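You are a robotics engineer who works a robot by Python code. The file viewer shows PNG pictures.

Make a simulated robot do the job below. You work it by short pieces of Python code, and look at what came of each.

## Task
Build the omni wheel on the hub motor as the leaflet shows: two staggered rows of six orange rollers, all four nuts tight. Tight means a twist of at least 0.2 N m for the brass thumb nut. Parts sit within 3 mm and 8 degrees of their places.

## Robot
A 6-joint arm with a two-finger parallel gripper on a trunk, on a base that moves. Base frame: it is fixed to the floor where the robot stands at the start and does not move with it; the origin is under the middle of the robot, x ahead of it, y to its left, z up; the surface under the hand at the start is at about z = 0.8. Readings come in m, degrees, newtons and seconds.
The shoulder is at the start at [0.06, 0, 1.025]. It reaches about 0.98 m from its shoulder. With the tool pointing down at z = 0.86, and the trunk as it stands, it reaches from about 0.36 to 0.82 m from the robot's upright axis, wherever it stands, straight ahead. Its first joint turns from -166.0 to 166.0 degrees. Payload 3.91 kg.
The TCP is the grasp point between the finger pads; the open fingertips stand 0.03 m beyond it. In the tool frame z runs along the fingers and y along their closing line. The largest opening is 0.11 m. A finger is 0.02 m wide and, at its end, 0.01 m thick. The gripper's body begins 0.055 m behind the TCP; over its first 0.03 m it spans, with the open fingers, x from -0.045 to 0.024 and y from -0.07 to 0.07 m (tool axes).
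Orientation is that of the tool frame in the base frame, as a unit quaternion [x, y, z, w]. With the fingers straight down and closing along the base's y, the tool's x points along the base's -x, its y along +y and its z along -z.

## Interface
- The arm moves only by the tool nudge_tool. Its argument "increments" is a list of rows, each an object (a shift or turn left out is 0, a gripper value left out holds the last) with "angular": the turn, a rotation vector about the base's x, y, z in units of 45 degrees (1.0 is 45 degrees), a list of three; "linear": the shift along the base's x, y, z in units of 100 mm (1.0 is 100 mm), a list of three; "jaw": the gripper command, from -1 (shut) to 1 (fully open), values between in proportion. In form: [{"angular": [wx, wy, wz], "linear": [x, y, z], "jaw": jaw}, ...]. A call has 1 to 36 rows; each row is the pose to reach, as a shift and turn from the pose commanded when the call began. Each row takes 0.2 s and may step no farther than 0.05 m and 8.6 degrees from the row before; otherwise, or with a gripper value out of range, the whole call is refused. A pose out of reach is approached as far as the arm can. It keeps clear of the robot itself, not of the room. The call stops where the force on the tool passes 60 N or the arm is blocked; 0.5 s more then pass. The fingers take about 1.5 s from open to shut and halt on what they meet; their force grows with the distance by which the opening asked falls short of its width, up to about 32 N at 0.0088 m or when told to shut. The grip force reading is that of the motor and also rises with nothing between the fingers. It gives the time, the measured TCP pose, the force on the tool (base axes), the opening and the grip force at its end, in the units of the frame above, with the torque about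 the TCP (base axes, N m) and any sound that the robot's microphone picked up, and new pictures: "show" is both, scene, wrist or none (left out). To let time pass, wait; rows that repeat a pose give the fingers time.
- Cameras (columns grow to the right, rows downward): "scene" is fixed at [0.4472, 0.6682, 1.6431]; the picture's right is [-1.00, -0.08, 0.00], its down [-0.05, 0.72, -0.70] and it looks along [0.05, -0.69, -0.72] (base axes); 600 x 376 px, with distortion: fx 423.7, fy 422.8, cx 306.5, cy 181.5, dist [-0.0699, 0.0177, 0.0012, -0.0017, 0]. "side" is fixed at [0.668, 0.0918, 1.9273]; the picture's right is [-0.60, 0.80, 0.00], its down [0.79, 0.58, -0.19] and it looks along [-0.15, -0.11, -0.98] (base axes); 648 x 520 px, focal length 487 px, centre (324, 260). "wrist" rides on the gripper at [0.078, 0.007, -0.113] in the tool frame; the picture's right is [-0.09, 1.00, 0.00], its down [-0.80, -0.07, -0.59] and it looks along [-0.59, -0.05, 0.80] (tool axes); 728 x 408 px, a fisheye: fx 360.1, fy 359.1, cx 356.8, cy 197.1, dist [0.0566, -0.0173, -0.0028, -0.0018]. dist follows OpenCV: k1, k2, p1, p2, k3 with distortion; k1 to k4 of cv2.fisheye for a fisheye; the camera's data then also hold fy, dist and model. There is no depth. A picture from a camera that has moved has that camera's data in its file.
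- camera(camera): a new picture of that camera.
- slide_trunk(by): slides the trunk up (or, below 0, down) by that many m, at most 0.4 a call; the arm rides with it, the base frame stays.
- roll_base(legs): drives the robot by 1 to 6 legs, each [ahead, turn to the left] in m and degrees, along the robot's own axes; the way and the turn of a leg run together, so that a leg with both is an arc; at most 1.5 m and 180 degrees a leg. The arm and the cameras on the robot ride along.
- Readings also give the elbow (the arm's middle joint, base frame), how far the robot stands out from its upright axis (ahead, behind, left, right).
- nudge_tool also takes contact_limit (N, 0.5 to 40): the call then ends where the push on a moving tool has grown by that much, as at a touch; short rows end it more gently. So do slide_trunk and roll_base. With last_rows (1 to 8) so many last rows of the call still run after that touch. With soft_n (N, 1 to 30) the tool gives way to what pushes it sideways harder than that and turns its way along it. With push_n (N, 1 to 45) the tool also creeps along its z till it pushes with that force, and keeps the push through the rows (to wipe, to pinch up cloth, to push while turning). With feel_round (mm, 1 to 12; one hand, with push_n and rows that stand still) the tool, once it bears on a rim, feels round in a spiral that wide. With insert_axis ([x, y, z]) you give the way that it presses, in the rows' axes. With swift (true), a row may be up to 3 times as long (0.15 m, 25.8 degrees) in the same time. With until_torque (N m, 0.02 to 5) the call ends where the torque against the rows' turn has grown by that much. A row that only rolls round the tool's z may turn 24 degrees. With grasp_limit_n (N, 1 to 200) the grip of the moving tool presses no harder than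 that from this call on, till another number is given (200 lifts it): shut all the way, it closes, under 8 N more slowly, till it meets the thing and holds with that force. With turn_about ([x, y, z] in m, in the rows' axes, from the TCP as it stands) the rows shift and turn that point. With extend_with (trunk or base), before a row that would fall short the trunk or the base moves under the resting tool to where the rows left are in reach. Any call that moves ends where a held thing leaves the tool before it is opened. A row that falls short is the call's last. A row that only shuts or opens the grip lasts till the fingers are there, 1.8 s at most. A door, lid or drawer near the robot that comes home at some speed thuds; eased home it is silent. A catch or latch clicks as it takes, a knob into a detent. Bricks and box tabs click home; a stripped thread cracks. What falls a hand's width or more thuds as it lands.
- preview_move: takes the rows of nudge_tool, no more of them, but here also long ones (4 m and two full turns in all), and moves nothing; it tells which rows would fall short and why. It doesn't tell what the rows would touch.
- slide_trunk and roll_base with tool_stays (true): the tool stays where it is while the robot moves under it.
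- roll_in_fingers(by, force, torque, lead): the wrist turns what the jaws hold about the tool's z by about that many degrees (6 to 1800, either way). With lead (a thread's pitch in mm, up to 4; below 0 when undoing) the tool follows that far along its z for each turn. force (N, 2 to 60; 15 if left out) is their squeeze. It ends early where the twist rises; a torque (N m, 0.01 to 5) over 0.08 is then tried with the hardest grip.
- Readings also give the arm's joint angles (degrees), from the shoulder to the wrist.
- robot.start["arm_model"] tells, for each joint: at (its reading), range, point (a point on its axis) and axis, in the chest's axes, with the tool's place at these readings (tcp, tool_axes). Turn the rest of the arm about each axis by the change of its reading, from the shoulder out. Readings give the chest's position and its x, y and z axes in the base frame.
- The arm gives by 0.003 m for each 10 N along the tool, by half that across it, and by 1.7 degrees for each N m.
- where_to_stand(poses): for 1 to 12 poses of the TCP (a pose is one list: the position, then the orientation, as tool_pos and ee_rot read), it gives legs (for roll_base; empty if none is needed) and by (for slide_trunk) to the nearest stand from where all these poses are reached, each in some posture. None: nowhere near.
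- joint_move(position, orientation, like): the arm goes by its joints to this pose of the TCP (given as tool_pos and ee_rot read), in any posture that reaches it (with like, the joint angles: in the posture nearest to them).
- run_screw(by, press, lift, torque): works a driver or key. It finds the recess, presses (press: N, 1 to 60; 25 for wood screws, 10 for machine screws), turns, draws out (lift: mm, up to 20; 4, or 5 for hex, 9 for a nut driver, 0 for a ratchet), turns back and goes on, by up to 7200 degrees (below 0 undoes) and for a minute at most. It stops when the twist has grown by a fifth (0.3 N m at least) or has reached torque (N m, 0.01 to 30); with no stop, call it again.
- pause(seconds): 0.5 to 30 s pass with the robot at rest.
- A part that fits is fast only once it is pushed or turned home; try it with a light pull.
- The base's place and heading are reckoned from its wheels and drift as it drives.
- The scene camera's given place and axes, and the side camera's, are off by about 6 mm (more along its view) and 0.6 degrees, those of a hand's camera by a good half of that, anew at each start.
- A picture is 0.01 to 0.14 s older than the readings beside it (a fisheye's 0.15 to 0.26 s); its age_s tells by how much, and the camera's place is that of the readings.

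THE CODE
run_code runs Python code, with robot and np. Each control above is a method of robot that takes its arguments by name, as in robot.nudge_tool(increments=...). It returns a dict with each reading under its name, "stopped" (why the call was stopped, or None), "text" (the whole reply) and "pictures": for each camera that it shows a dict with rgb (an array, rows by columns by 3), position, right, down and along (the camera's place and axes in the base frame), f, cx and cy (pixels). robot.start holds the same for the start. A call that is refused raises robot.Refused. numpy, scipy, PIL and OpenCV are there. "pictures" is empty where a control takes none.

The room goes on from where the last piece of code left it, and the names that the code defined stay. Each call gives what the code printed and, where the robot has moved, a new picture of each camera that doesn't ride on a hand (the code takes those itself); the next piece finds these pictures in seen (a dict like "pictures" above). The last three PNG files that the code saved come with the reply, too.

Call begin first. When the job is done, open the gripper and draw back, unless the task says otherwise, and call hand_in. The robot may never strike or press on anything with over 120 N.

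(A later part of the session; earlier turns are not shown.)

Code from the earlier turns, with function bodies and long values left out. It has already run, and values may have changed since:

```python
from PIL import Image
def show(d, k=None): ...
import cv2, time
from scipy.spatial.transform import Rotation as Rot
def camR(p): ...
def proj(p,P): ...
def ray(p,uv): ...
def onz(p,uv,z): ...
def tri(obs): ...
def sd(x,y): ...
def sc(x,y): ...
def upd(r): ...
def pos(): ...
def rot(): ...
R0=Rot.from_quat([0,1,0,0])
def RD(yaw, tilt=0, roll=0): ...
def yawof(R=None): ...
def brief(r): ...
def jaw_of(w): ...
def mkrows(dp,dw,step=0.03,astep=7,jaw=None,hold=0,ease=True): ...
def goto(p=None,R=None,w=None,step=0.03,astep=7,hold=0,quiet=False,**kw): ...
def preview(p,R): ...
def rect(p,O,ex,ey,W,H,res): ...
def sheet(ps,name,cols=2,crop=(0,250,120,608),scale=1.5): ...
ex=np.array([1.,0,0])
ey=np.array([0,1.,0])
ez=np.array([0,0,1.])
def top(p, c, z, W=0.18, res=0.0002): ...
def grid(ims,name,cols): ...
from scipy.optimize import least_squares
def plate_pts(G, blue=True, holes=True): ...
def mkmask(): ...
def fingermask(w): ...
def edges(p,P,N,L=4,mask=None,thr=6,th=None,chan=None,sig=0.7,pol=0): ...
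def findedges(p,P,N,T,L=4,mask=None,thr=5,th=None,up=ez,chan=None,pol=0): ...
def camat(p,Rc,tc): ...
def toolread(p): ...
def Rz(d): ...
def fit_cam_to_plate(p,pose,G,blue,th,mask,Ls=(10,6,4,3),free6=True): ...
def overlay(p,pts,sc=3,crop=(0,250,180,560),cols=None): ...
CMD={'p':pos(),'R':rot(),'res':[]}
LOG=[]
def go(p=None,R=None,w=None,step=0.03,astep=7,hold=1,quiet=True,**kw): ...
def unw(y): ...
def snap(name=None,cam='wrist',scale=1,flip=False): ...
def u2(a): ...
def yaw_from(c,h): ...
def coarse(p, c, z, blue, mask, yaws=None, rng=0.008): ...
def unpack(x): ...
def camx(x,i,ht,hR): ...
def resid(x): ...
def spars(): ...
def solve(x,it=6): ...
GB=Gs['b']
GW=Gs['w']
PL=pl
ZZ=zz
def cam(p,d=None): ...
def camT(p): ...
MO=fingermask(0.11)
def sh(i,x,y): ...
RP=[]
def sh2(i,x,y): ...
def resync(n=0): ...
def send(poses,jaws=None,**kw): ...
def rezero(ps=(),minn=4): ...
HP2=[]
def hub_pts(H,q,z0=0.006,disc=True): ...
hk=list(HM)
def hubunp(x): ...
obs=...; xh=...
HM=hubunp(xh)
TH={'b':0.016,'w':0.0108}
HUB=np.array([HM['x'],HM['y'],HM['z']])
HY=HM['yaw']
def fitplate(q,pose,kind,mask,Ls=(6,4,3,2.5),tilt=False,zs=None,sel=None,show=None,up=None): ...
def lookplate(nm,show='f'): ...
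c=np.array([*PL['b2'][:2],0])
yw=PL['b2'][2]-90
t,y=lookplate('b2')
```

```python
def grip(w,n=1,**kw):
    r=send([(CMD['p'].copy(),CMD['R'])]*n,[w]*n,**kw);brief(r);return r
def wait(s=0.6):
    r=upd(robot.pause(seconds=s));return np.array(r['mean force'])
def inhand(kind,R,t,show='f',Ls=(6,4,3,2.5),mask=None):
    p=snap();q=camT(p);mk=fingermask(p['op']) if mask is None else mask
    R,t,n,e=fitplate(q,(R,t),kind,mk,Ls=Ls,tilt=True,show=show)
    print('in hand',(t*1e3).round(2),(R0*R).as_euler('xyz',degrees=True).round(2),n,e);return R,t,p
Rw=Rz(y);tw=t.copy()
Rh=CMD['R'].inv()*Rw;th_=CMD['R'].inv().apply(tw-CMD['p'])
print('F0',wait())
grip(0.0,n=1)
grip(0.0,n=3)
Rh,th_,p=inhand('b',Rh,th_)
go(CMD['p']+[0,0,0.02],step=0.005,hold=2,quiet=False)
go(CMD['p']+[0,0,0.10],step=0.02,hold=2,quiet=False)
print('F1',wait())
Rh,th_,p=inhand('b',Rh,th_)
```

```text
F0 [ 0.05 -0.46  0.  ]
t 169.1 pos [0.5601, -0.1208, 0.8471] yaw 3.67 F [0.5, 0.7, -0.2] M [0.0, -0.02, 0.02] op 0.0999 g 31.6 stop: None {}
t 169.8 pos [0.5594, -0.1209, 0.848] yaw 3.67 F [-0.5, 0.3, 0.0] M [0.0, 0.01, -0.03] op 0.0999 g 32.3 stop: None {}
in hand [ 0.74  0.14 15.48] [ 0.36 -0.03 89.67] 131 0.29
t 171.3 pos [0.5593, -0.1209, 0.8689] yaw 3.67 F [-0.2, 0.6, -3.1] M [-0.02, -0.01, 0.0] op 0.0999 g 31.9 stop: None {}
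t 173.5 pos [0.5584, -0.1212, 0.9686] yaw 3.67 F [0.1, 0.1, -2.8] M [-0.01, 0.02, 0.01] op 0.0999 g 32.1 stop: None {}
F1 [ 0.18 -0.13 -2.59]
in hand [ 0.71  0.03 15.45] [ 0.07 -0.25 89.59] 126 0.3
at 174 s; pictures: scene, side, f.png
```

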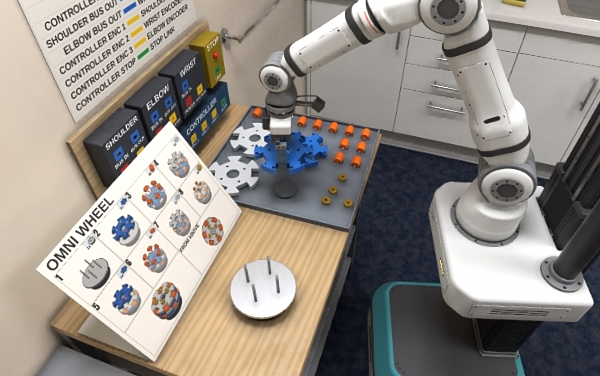

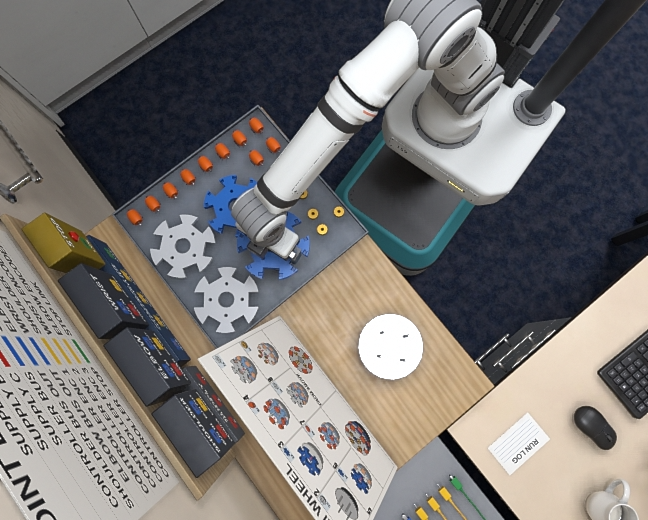

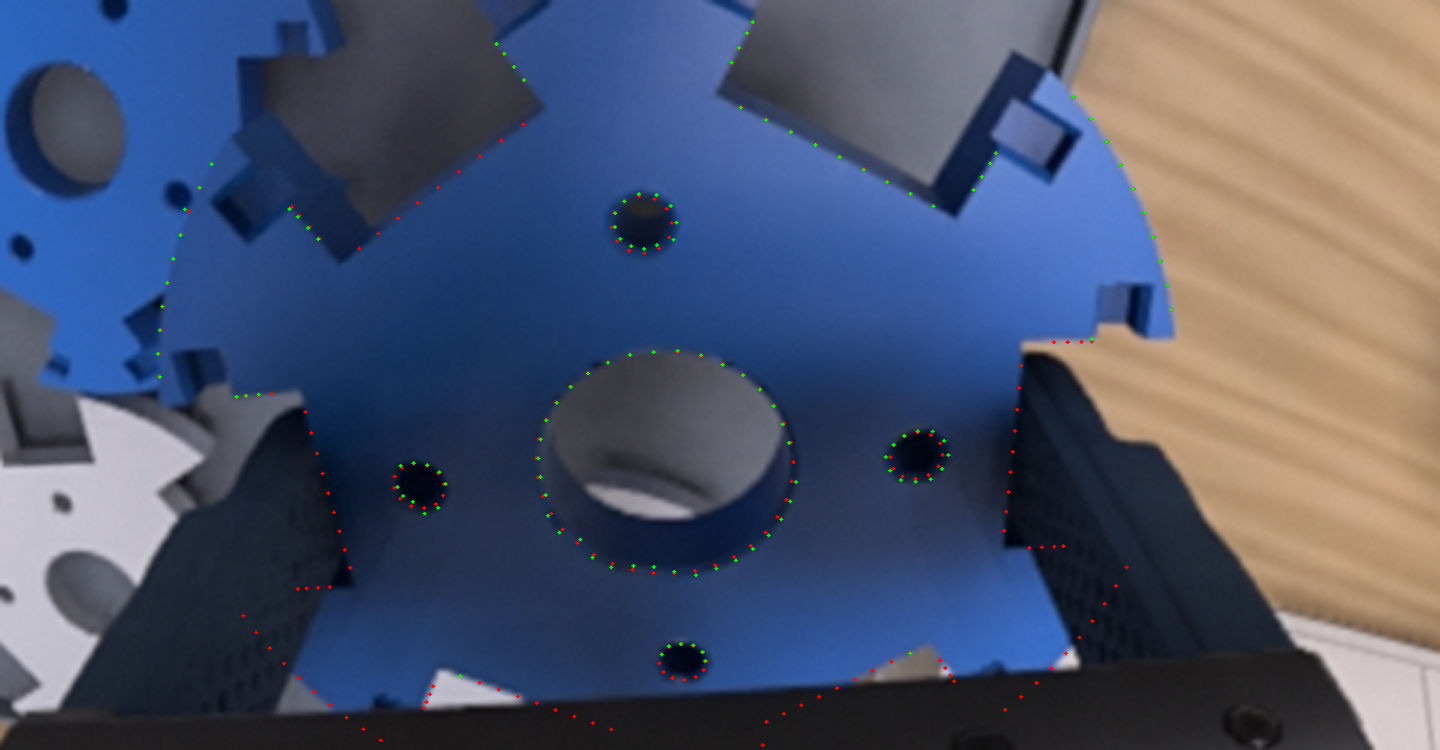

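```python
def outline(Gx):
    pts=[];a0=np.degrees(np.arcsin(Gx['hw']/Gx['Ro']))
    for k in range(6):
        R=Rz(60*k)
        for r in np.linspace(np.sqrt(Gx['Ro']**2-Gx['hw']**2),Gx['rb'],5): pts.append(R.apply([r,-Gx['hw'],0]))
        for t in np.linspace(-1,1,6): pts.append(R.apply([Gx['rb'],t*Gx['hw'],0]))
        for r in np.linspace(Gx['rb'],np.sqrt(Gx['Ro']**2-Gx['hw']**2),5): pts.append(R.apply([r,Gx['hw'],0]))
        for a in np.linspace(a0,60-a0,8): pts.append(R.apply(u2(a)*Gx['Ro']))
    return np.array(pts),np.array([u2(a)*Gx['rc'] for a in range(0,360,10)])
def platemask(q,R,t,kind,er=7):
    O,C=outline(GB if kind=='b' else GW);m=np.zeros((408,728),np.uint8)
    for dz in np.linspace(0,-TH[kind],5):
        a=np.zeros_like(m);cv2.fillPoly(a,[np.round(proj(q,R.apply(O+ez*dz)+t)).astype(np.int32)],1);cv2.fillPoly(a,[np.round(proj(q,R.apply(C+ez*dz)+t)).astype(np.int32)],0);m|=a
    return 1-cv2.dilate(m,np.ones((er,er),np.uint8))
def place_pose(Rh,th_,yaw,ztop,dxy=(0,0),dyaw=0):
    yin=(R0*Rh).as_euler('xyz',degrees=True)[2];ty=(yaw+dyaw-yin+180)%360-180;R=RD(ty)
    return np.array([HUB[0]+dxy[0],HUB[1]+dxy[1],ztop])-R.apply(th_),R
def hubcheck(p,mask,show='g',z0=0.006,disc=True):
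    d=np.zeros(6)
    for L in(4,3,2):
        q=cam(p,d);P,N,T,K=hub_pts(HM,q,z0,disc);m,n,ok=findedges(q,P,N,T,L,mask)
        def f(d):
            e=((proj(cam(p,d),P[ok])-m[ok])*n[ok]).sum(1)/0.5
            return np.r_[np.sign(e)*np.sqrt(0.5*np.log1p(e*e/0.5)),d[:3]/0.6,d[3:]/0.15]
        o=least_squares(f,d);d=o.x
    print('tool dev',d.round(2),'n',np.bincount(K[ok],minlength=4),'sd',np.sqrt(np.diag(np.linalg.inv(o.jac.T@o.jac))).round(2))
    if show: Image.fromarray(overlay(p,[proj(cam(p,d),P),m[ok]],sc=3,crop=(0,250,130,610))).save(show+'.png')
    return d
go([CMD['p'][0],CMD['p'][1],0.99])
tp,tR=place_pose(Rh,th_,HY+90,0.9096+0.016+0.005)
print(tp,yawof(tR))
go([tp[0],tp[1],0.99],tR,step=0.02,hold=2)
go(tp+[0,0,0.015],tR,step=0.01,hold=3,quiet=False)
Rh,th_,p=inhand('b',Rh,th_,show=None)
d=hubcheck(p,platemask(camT(p),Rh,th_,'b')&fingermask(0.1),show='g1')
go(tp,tR,step=0.005,hold=3,quiet=False)
Rh,th_,p=inhand('b',Rh,th_,show=None)
d=hubcheck(p,platemask(camT(p),Rh,th_,'b')&fingermask(0.1))
```

```text
[0.5744 0.2031 0.9461] -16.971271060850484
t 180.1 pos [0.5732, 0.2021, 0.9601] yaw -16.68 F [0.7, 0.6, -1.8] M [0.0, 0.05, 0.02] op 0.0999 g 31.9 stop: None {}
in hand [ 0.62  0.07 16.28] [ 1.18 -0.08 89.56] 138 0.3
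tool dev [-0.76  0.36  0.1   0.06  0.1  -0.  ] n [ 9 20  3  0] sd [0.31 0.24 0.41 0.12 0.13 0.13]
t 181.6 pos [0.5751, 0.2021, 0.9463] yaw -16.68 F [0.2, -0.2, -2.4] M [0.02, -0.04, 0.0] op 0.0999 g 32.1 stop: None {}
in hand [ 0.62  0.06 16.32] [ 1.31 -0.12 89.61] 138 0.31
tool dev [-0.03 -0.25  0.33 -0.05  0.01  0.02] n [ 8 15  3  0] sd [0.29 0.24 0.4  0.13 0.13 0.14]
at 182 s; pictures: scene, side, g1.png, g.png
```

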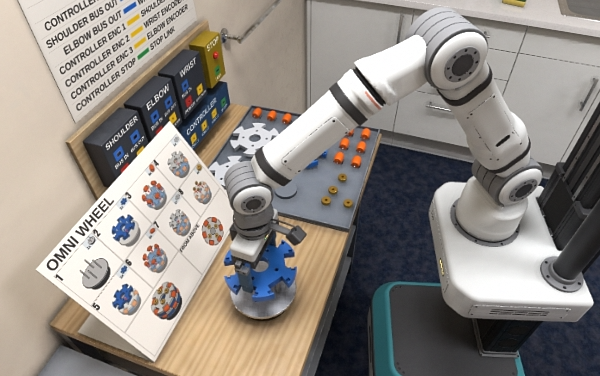

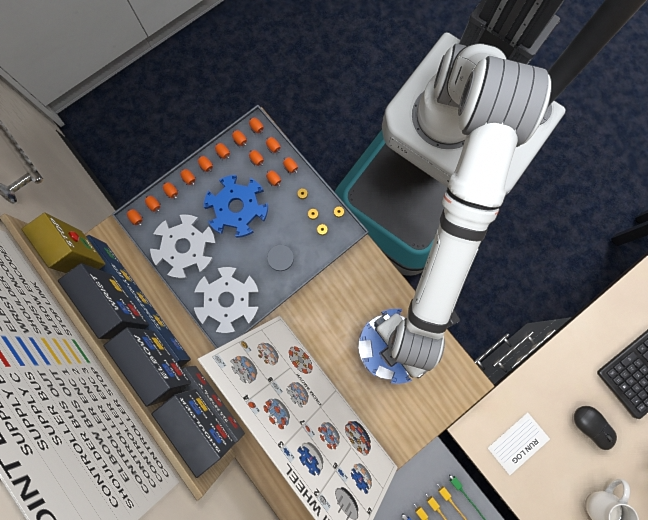

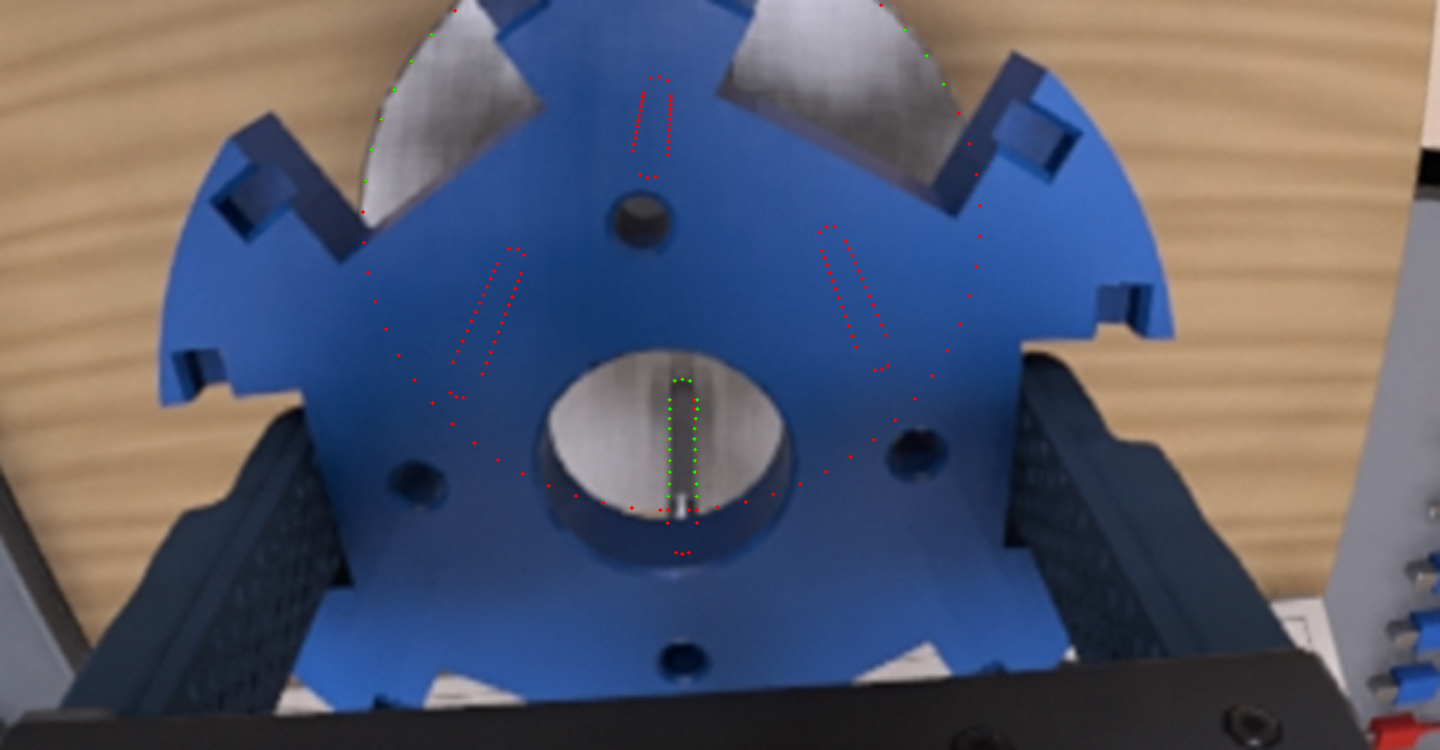

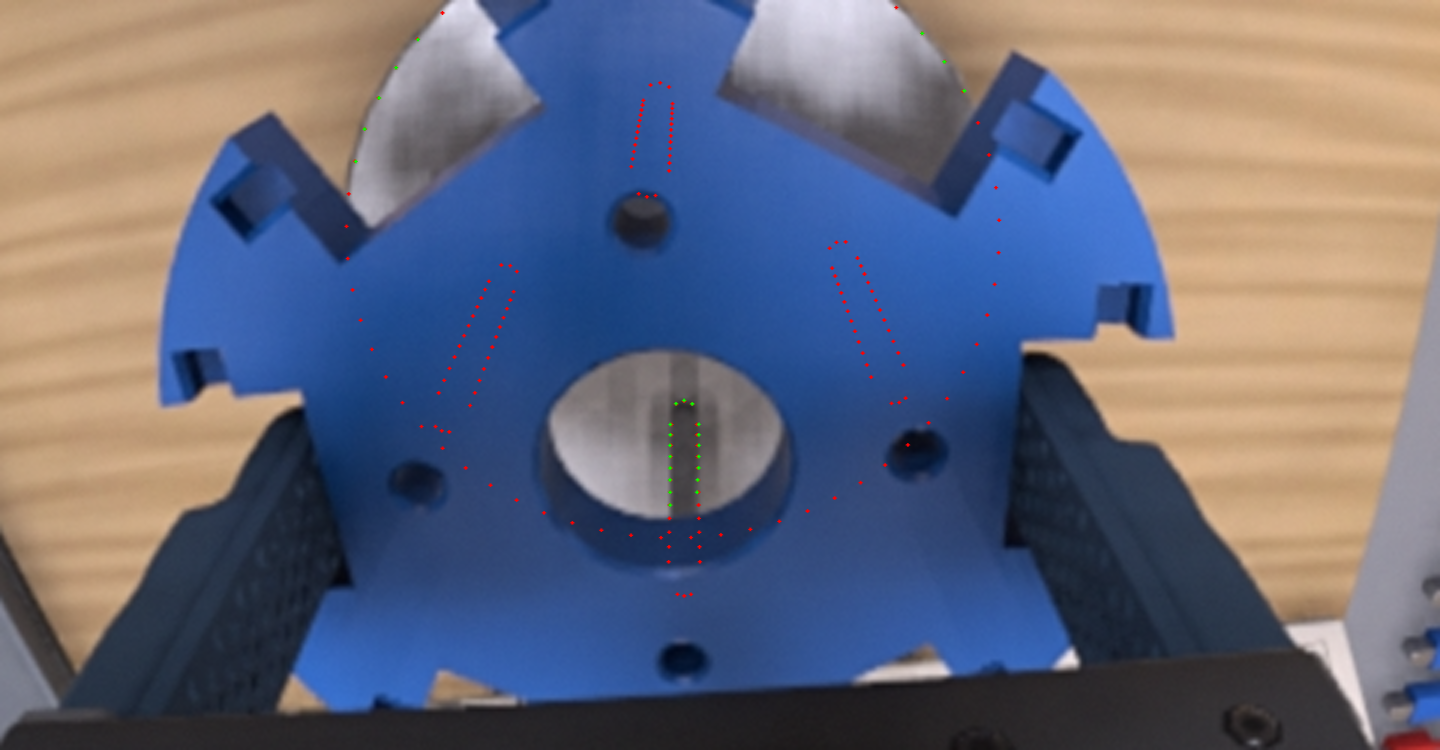

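```python
zseat=HUB[2]+0.016+0.0155
r=go([tp[0],tp[1],0.932],step=0.001,hold=1,contact_limit=3,quiet=False)
print(wait())
p=snap('w',scale=2)
```

```text
t 185.1 pos [0.5739, 0.2037, 0.9306] yaw -16.68 F [0.5, 0.2, -1.7] M [-0.02, 0.0, 0.0] op 0.0999 g 32.4 stop: None {}
[ 0.22 -0.03 -2.63]
at 186 s; pictures: scene, side, w.png
```

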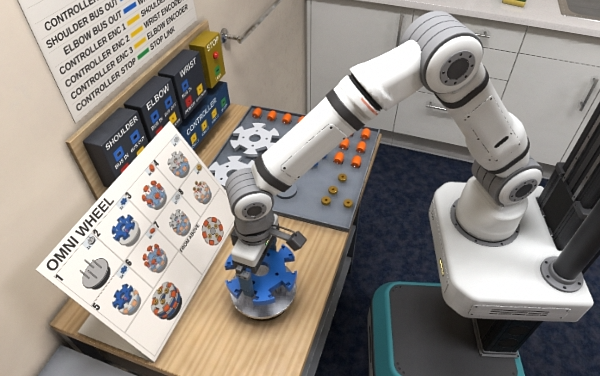

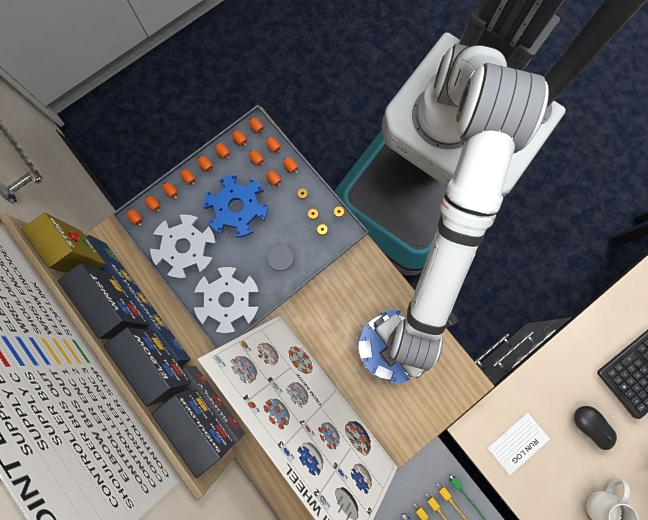

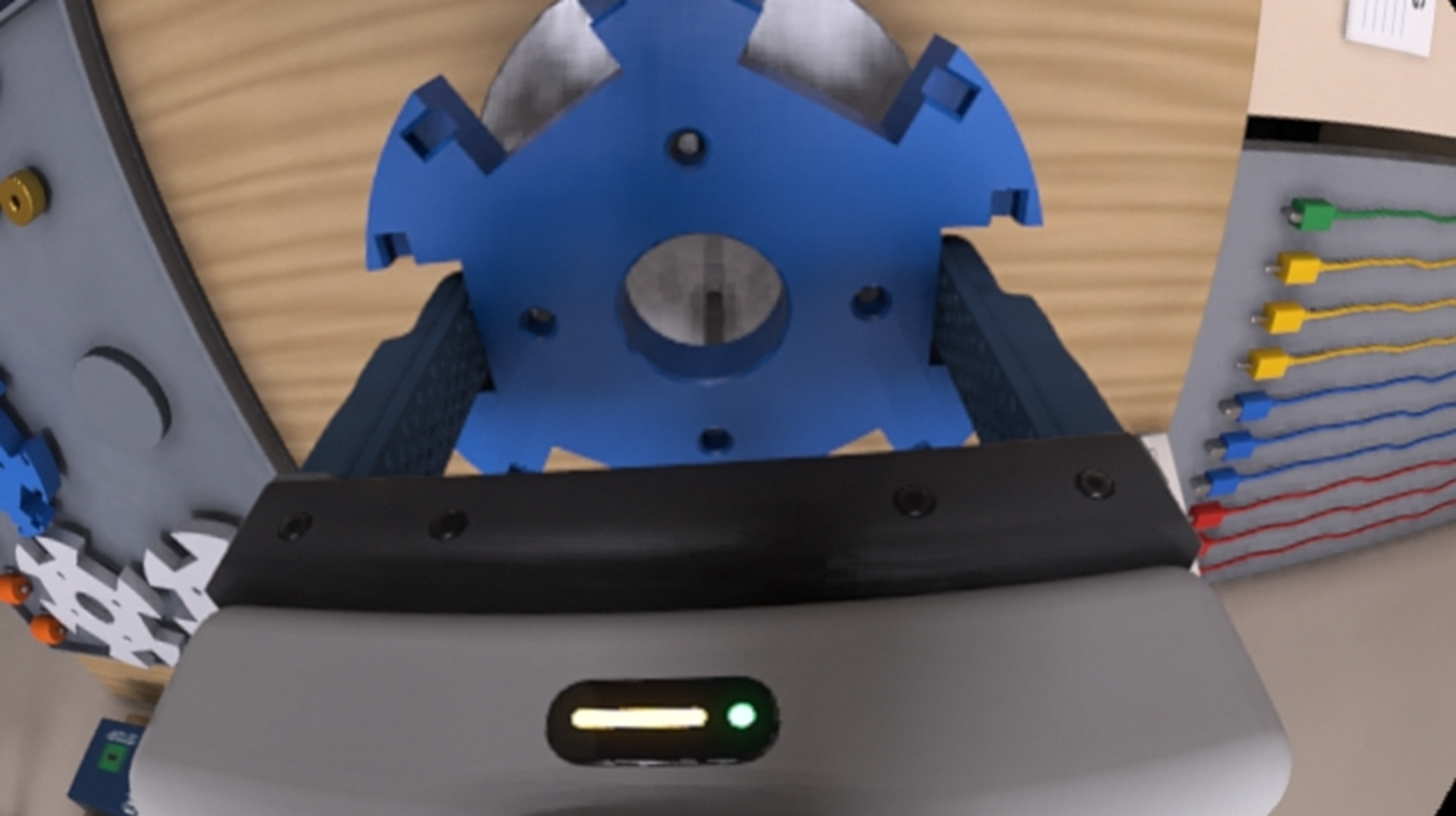

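```python
r=go([tp[0],tp[1],zseat+0.006],step=0.003,hold=1,contact_limit=5,quiet=False)
print(wait())
if not r['stopped']:
    r=go([tp[0],tp[1],zseat-0.004],step=0.001,hold=1,contact_limit=4,quiet=False)
    print(wait(),CMD['p'],zseat)
p=snap('w',scale=2)
```

```text
t 189.8 pos [0.5741, 0.2026, 0.8791] yaw -16.68 F [-0.1, 1.0, -2.7] M [0.04, -0.01, 0.01] op 0.0999 g 31.9 stop: None {}
[ 0.17  0.04 -2.47]
t 192.8 pos [0.5749, 0.2018, 0.875] yaw -16.68 F [-0.7, 0.7, -0.7] M [-0.01, -0.01, 0.01] op 0.0999 g 32.2 stop: stopped in row 9: the force on the tool changed by as much as was asked; the commanded pose now lies on the row's line, as far along as the tool got {}
[-0.08  0.04 -1.83] [0.5744 0.2031 0.875 ] 0.8739601478724254
at 193 s; pictures: scene, side, w.png
```

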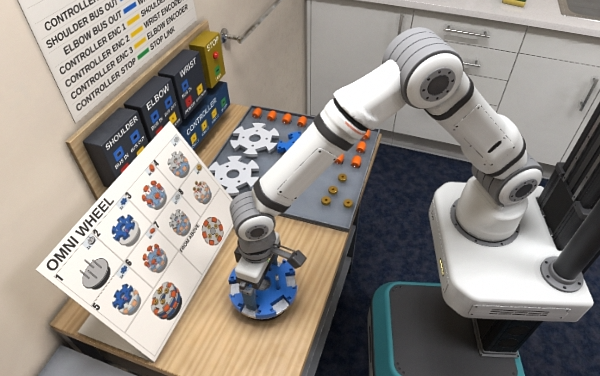

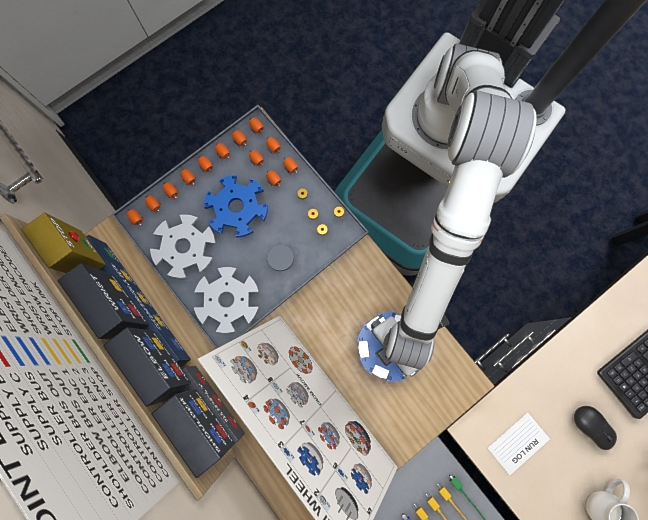

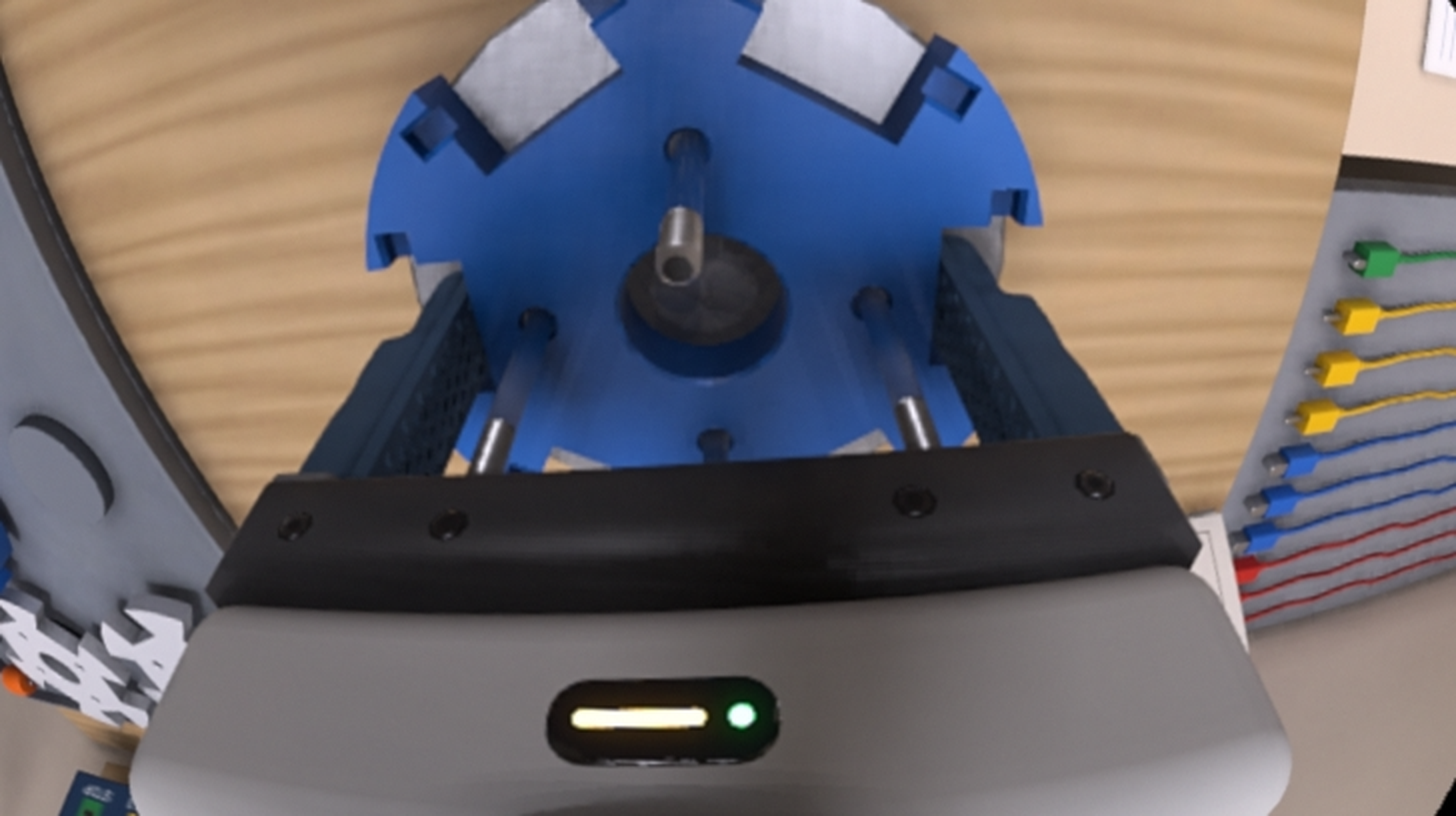

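```python
grip(0.11,n=3)
go(CMD['p']+[0,0,0.02],step=0.005)
go([*HUB[:2],0.96],step=0.02,hold=2)
SP=[]
for yaw in(-17.4,72.6,-107.4):
    R=RD(yaw);go(HUB*[1,1,0]+[0,0,0.955]+R.apply([0.02,0,0]),R,hold=3);SP.append(snap())
rezero(SP)
for p in SP:
    R,t,n,e=fitplate(cam(p),(Rz(HY+90),HUB+[0,0,0.016]),'b',MO,sel=lambda P,K:K<3);print(t,R.as_euler('xyz',degrees=True),n,e)
    p['pl']=(R,t)
ims=[]
for p,k in[(SP[0],1),(SP[0],2),(SP[1],3),(SP[1],4)]:
    R,t=p['pl'];R=R*Rz(60*k);a=R.apply(ex);b=R.apply(ey)
    ims.append(rect(cam(p),t+a*0.08-b*0.035,b,-a,0.07,0.04,0.0001))
grid(ims,'t',2)
```

```text
t 194.3 pos [0.5751, 0.2018, 0.8747] yaw -16.68 F [-0.4, 0.1, 0.4] M [0.03, 0.01, -0.04] op 0.1097 g 0.0 stop: None {}
rezero 10 [-0.63 -1.15 -0.89] [ 0.05 -0.06 -0.19]
[0.5735 0.2027 0.8592] [ 0.     0.    72.932] 144 0.12
[0.574  0.203  0.8588] [ 0.      0.     72.9086] 110 0.14
[0.5735 0.202  0.8588] [ 0.      0.     72.9037] 112 0.15
at 207 s; pictures: scene, side, t.png
```

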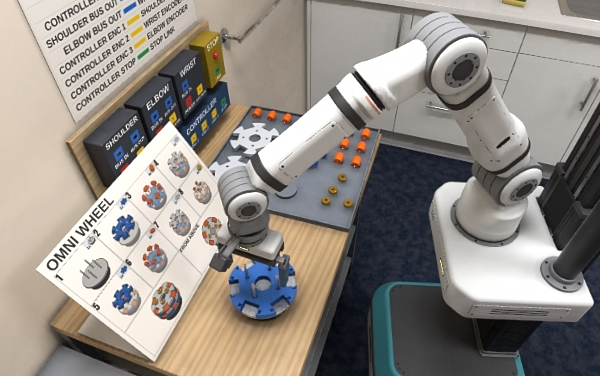

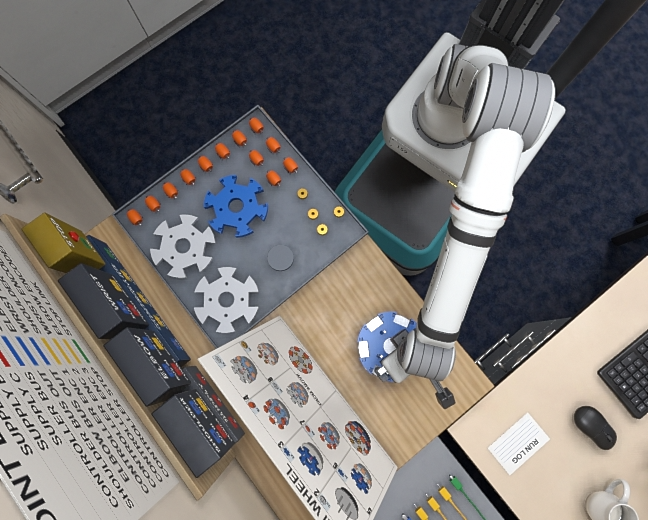

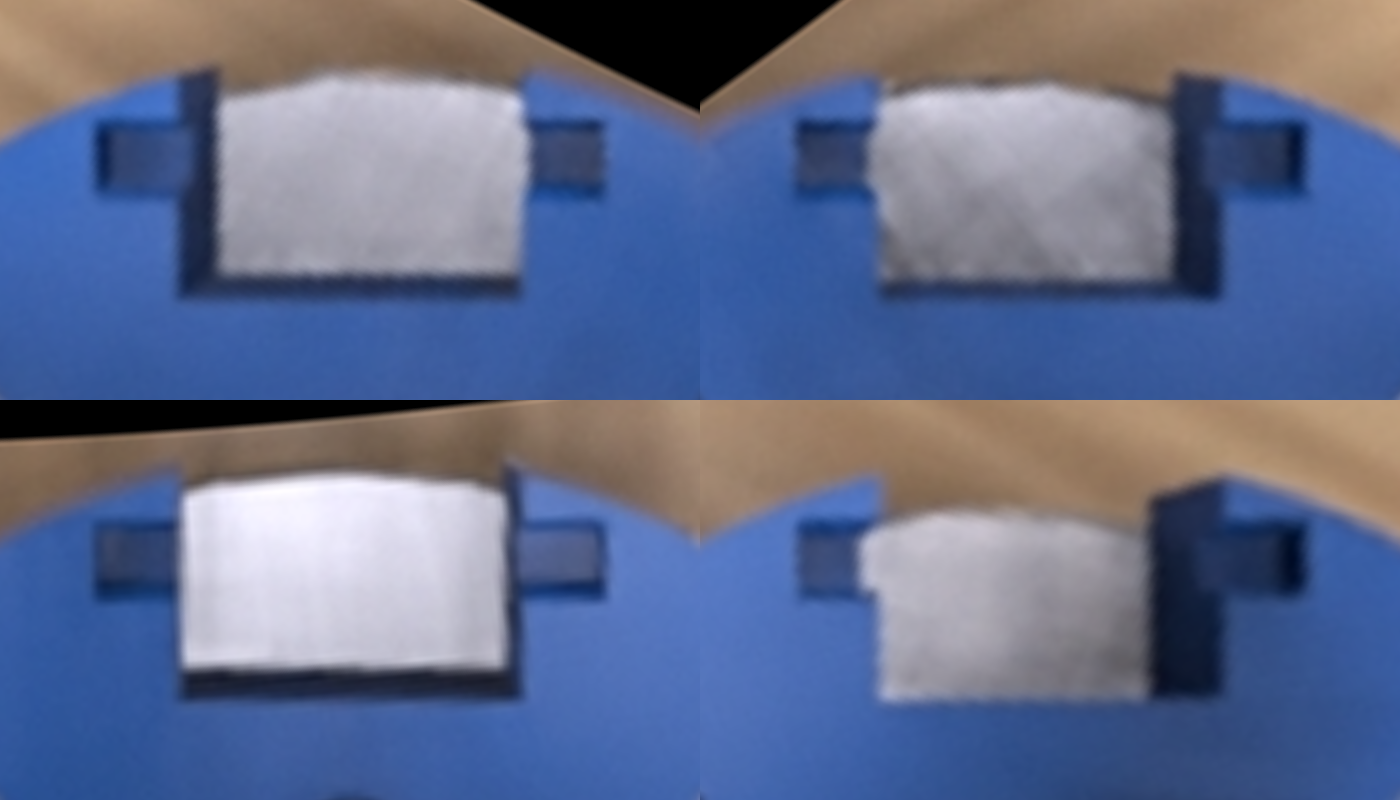

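```python
from scipy import ndimage as ndi
def orange(rgb):
    f=rgb.astype(np.float32);return (f[...,0]-0.5*f[...,2]-0.9*f[...,1])/(f[...,0]+25)
ANG=np.radians(np.arange(0,360,10));DIRS=np.c_[np.cos(ANG),np.sin(ANG)]
def blob(rgb,uv,score=orange,thr=0.30,rad=60):
    u0,v0=int(uv[0]),int(uv[1]);x0,y0=max(u0-rad,0),max(v0-rad,0)
    s=score(rgb[y0:v0+rad,x0:u0+rad]);k=4
    s=cv2.resize(s,None,fx=k,fy=k,interpolation=cv2.INTER_CUBIC)
    lab,n=ndi.label(cv2.morphologyEx((s>thr).astype(np.uint8),cv2.MORPH_OPEN,np.ones((7,7))))
    if n==0: return None
    cm=np.array(ndi.center_of_mass(lab>0,lab,range(1,n+1)))[:,::-1];ar=ndi.sum(lab>0,lab,range(1,n+1))
    d=np.linalg.norm((cm+0.5)/k-0.5+[x0,y0]-uv,axis=1)+(ar<1500)*1e3;j=d.argmin()+1
    cs=max(cv2.findContours((lab==j).astype(np.uint8),cv2.RETR_EXTERNAL,cv2.CHAIN_APPROX_NONE)[0],key=len)[:,0]
    return (cs+0.5)/k-0.5+[x0,y0]
RG=dict(r0=0.013,r1=0.010,hl=0.0155)
def roller_pts(g):
    s=np.linspace(-1,1,9);a=np.radians(np.arange(0,360,7.5));r=g['r0']-(g['r0']-g['r1'])*s**2
    return np.array([[ri*np.cos(b),si*g['hl'],ri*np.sin(b)] for si,ri in zip(s,r) for b in a])  # axle along y
def supp(uv): return (uv@DIRS.T).max(0)
Rc=[[0.365,-0.235],[0.415,-0.247],[0.35,-0.297],[0.40,-0.309]]
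obs=[(i,j) for i in(0,1,2) for j in range(4)]
cont={(i,j):blob(RP[i]['rgb'],proj(cam(RP[i]),[*Rc[j],0.822])[0]) for i,j in obs}
def f(x):
    g=dict(r0=x[0]*1e-3,r1=x[1]*1e-3,hl=x[2]*1e-3);P=roller_pts(g);o=[x[16:]/np.tile([.4,.4,.4,.12,.12,.12],3)]
    for i,j in obs:
        W=Rz(x[6+3*j]).apply(P)+[Rc[j][0]+x[4+3*j]*1e-3,Rc[j][1]+x[5+3*j]*1e-3,0.822+x[3]*1e-3]
        o.append((supp(proj(cam(RP[i],x[16+6*i:22+6*i]),W))-supp(cont[i,j]))/0.5)
    return np.concatenate(o)
x0=np.r_[13,10,15.5,0,np.tile([0,0,-14],4),np.zeros(18)]
o=least_squares(f,x0,loss='soft_l1');print(o.x[:16],np.abs(o.fun).mean()*0.5)
RG=dict(r0=o.x[0]*1e-3,r1=o.x[1]*1e-3,hl=o.x[2]*1e-3);ZR=0.822+o.x[3]*1e-3
grid([overlay(RP[i],[cont[i,j][::8] for j in range(4)],sc=4,crop=(0,230,230,480)) for i in(0,2)],'t',2)
```

```text
[ 12.8213   9.7774  15.3434  -1.3191  -0.2389  -0.2655 -13.997   -0.1091  -0.5824 -13.9687  -1.2025  -2.9347 -13.7806  -1.1538  -3.2931 -13.9441] 0.23119241536780316
at 207 s; pictures: t.png
```

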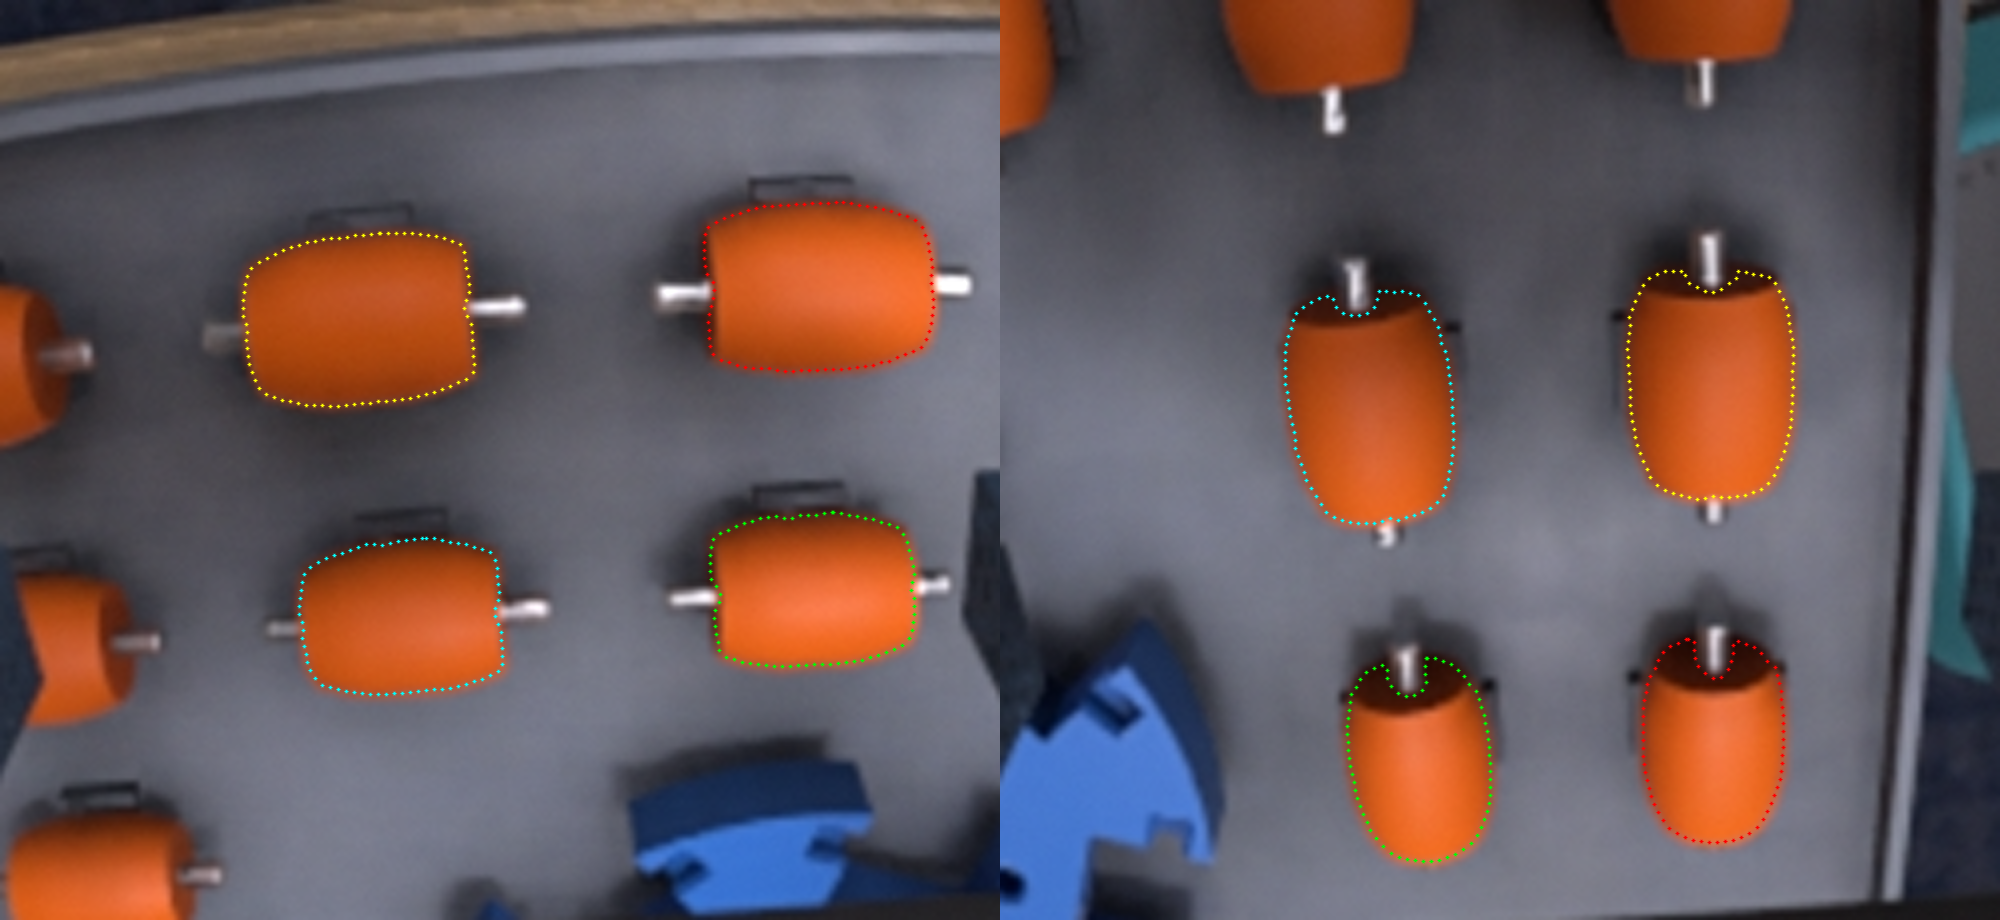

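```python
RPts=roller_pts(RG)
O0=np.array([0.3648,-0.2353,ZR]);ga=u2(-13.9)*0.0516;gb=u2(-103.9)*0.0666
ROLL=[O0+i*ga+j*gb for i,j in[(1,0),(0,0),(1,1),(0,1)]+[(i,2) for i in range(8)]]
def fitroller(q,R,t,zs=10,show=None,tilt=False,cont=None):
    c=blob(q['rgb'],proj(q,t)[0],rad=75) if cont is None else cont;h=supp(c)
    def pose(x): return R*Rot.from_euler('zx',[x[3],x[4] if tilt else 0],degrees=True),t+x[:3]*1e-3
    def f(x):
        RR,tt=pose(x);return np.r_[(supp(proj(q,RR.apply(RPts)+tt))-h)/0.5,x[2]*zs,x[4]*0.3]
    o=least_squares(f,np.zeros(5),loss='soft_l1');RR,tt=pose(o.x)
    if show:
        uv=proj(q,RR.apply(RPts)+tt);hull=cv2.convexHull(uv.astype(np.float32))[:,0]
        Image.fromarray(overlay(q,[hull,c[::12]],sc=3,crop=(0,250,180,540))).save(show+'.png')
    return RR,tt,round(float(np.abs(o.fun[:-2]).mean()*0.5),2)
def roller_approach(k,show=None):
    t=ROLL[k].copy();yw=-13.9
    if CMD['p'][2]<0.975: go([*CMD['p'][:2],0.98])
    go([t[0],t[1],0.98],RD(yw),w=0.046,hold=0)
    go([t[0],t[1],0.885],hold=3)
    p=snap();R,t2,e=fitroller(cam(p),Rz(yw),t,show=show);y=R.as_euler('zyx',degrees=True)[0];print('roller',k,t2,((t2-t)*1e3).round(1),round(y,1),e)
    assert e<0.6 and np.linalg.norm(t2-t)<0.005
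    go([t2[0],t2[1],0.868],RD(yw),w=0.041,hold=3)
    p=snap();R,t2,e=fitroller(cam(p),Rz(yw),t2,zs=2,show=show);y=R.as_euler('zyx',degrees=True)[0];print('roller',k,t2,((t2-t)*1e3).round(1),round(y,1),e)
    assert e<0.7 and np.linalg.norm(t2-t)<0.005
    r=go([t2[0],t2[1],t2[2]+0.0335],RD(yw),step=0.004,hold=2,contact_limit=3,quiet=False)
    assert not r['stopped']
    return t2
t2=roller_approach(0,'f')
p=snap('w',scale=2)
```

```text
roller 0 [ 0.4141 -0.2475  0.8207] [-0.8  0.2  0. ] -13.3 0.22
roller 0 [ 0.4139 -0.2474  0.821 ] [-1.   0.3  0.3] -13.4 0.25
t 215.9 pos [0.415, -0.2465, 0.8549] yaw -14.14 F [-0.5, -0.3, 0.2] M [0.03, -0.01, -0.01] op 0.0412 g 0.0 stop: None {}
at 216 s; pictures: scene, side, f.png, w.png
```

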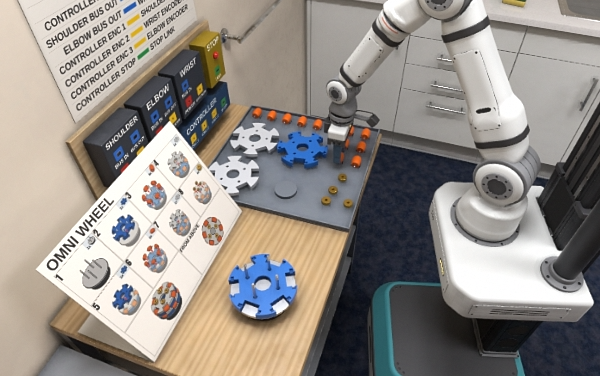

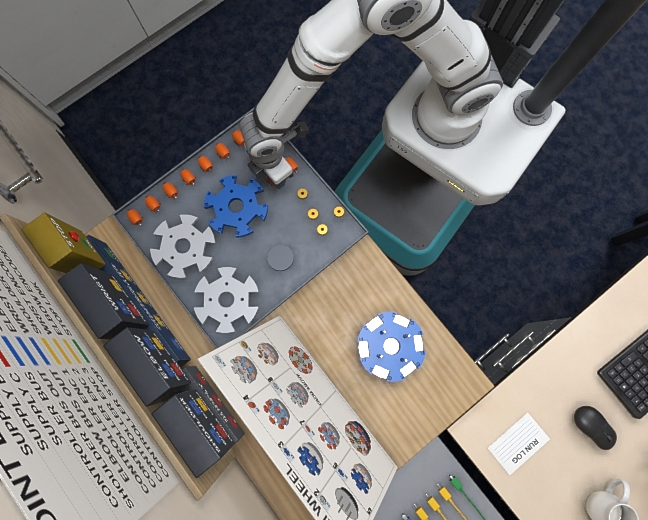

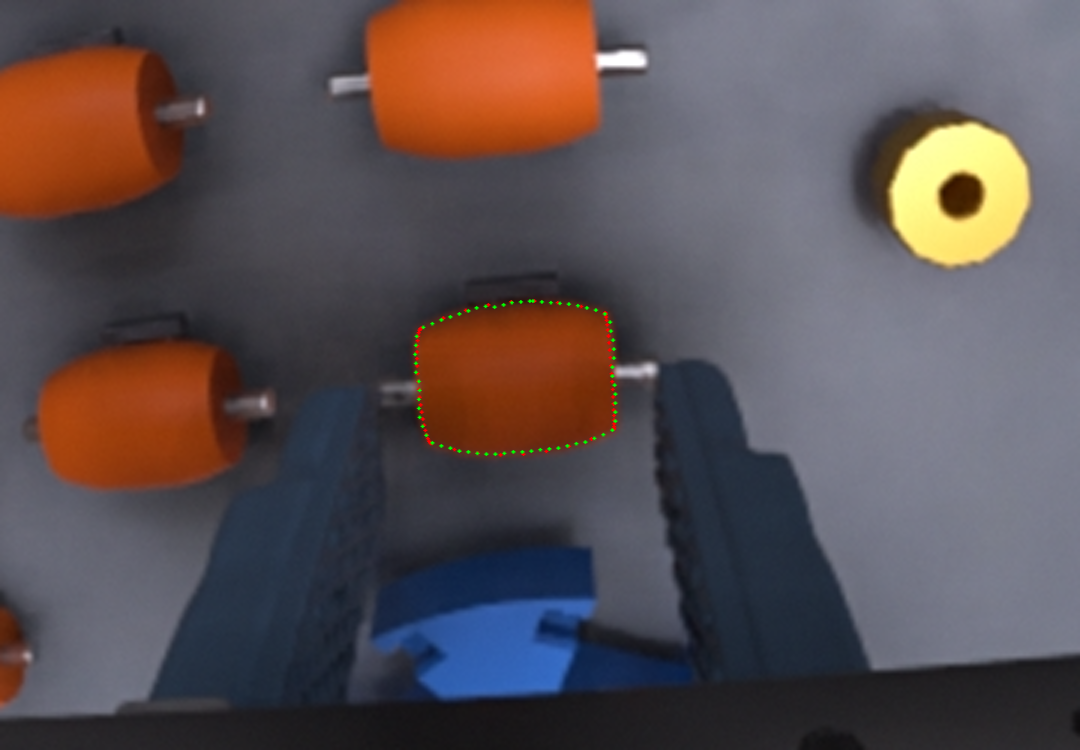

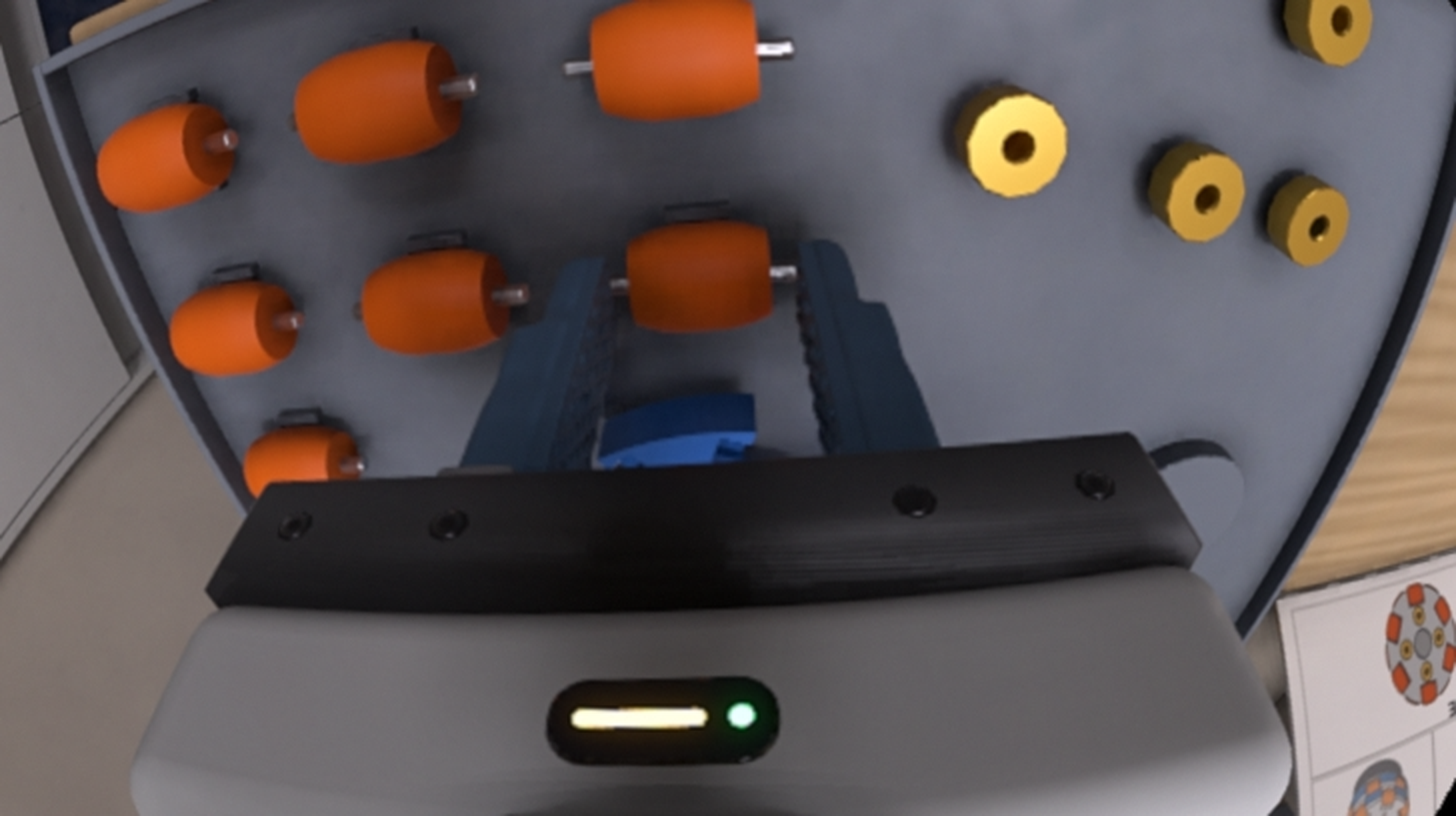

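```python
def roller_inhand(show=None):
    p=snap();q=camT(p);R,t,e=fitroller(q,Rot.identity(),np.array([0,0,0.0335]),zs=1.0,show=show,tilt=True)
    print('roller in hand',(t*1e3).round(2),R.as_euler('zxy',degrees=True).round(1),e,'op',p['op']);return R,t,p,e
grip(0.0,n=3,grasp_limit_n=15)
_=roller_inhand()
go(CMD['p']+[0,0,0.012],step=0.004,hold=1,quiet=False)
go([*CMD['p'][:2],0.98],step=0.02,hold=2,quiet=False)
Rr,tr,p,e=roller_inhand('f')
```

```text
t 217.6 pos [0.4135, -0.2462, 0.8537] yaw -14.14 F [0.2, -0.3, 0.5] M [0.04, -0.02, 0.01] op 0.0311 g 15.8 stop: None {}
roller in hand [ 0.59  0.2  32.38] [-0.3 -0.6  0. ] 0.24 op 0.0311
t 218.7 pos [0.4132, -0.2467, 0.8673] yaw -14.14 F [0.2, -0.3, -0.4] M [0.0, -0.01, 0.02] op 0.0311 g 15.6 stop: None {}
t 220.3 pos [0.4147, -0.2472, 0.9801] yaw -14.14 F [0.2, 0.3, 0.2] M [0.01, -0.01, -0.01] op 0.0311 g 15.6 stop: None {}
roller in hand [-0.83 -0.05 35.71] [-2.  -3.8  0. ] 0.22 op 0.0311
at 220 s; pictures: scene, side, f.png
```

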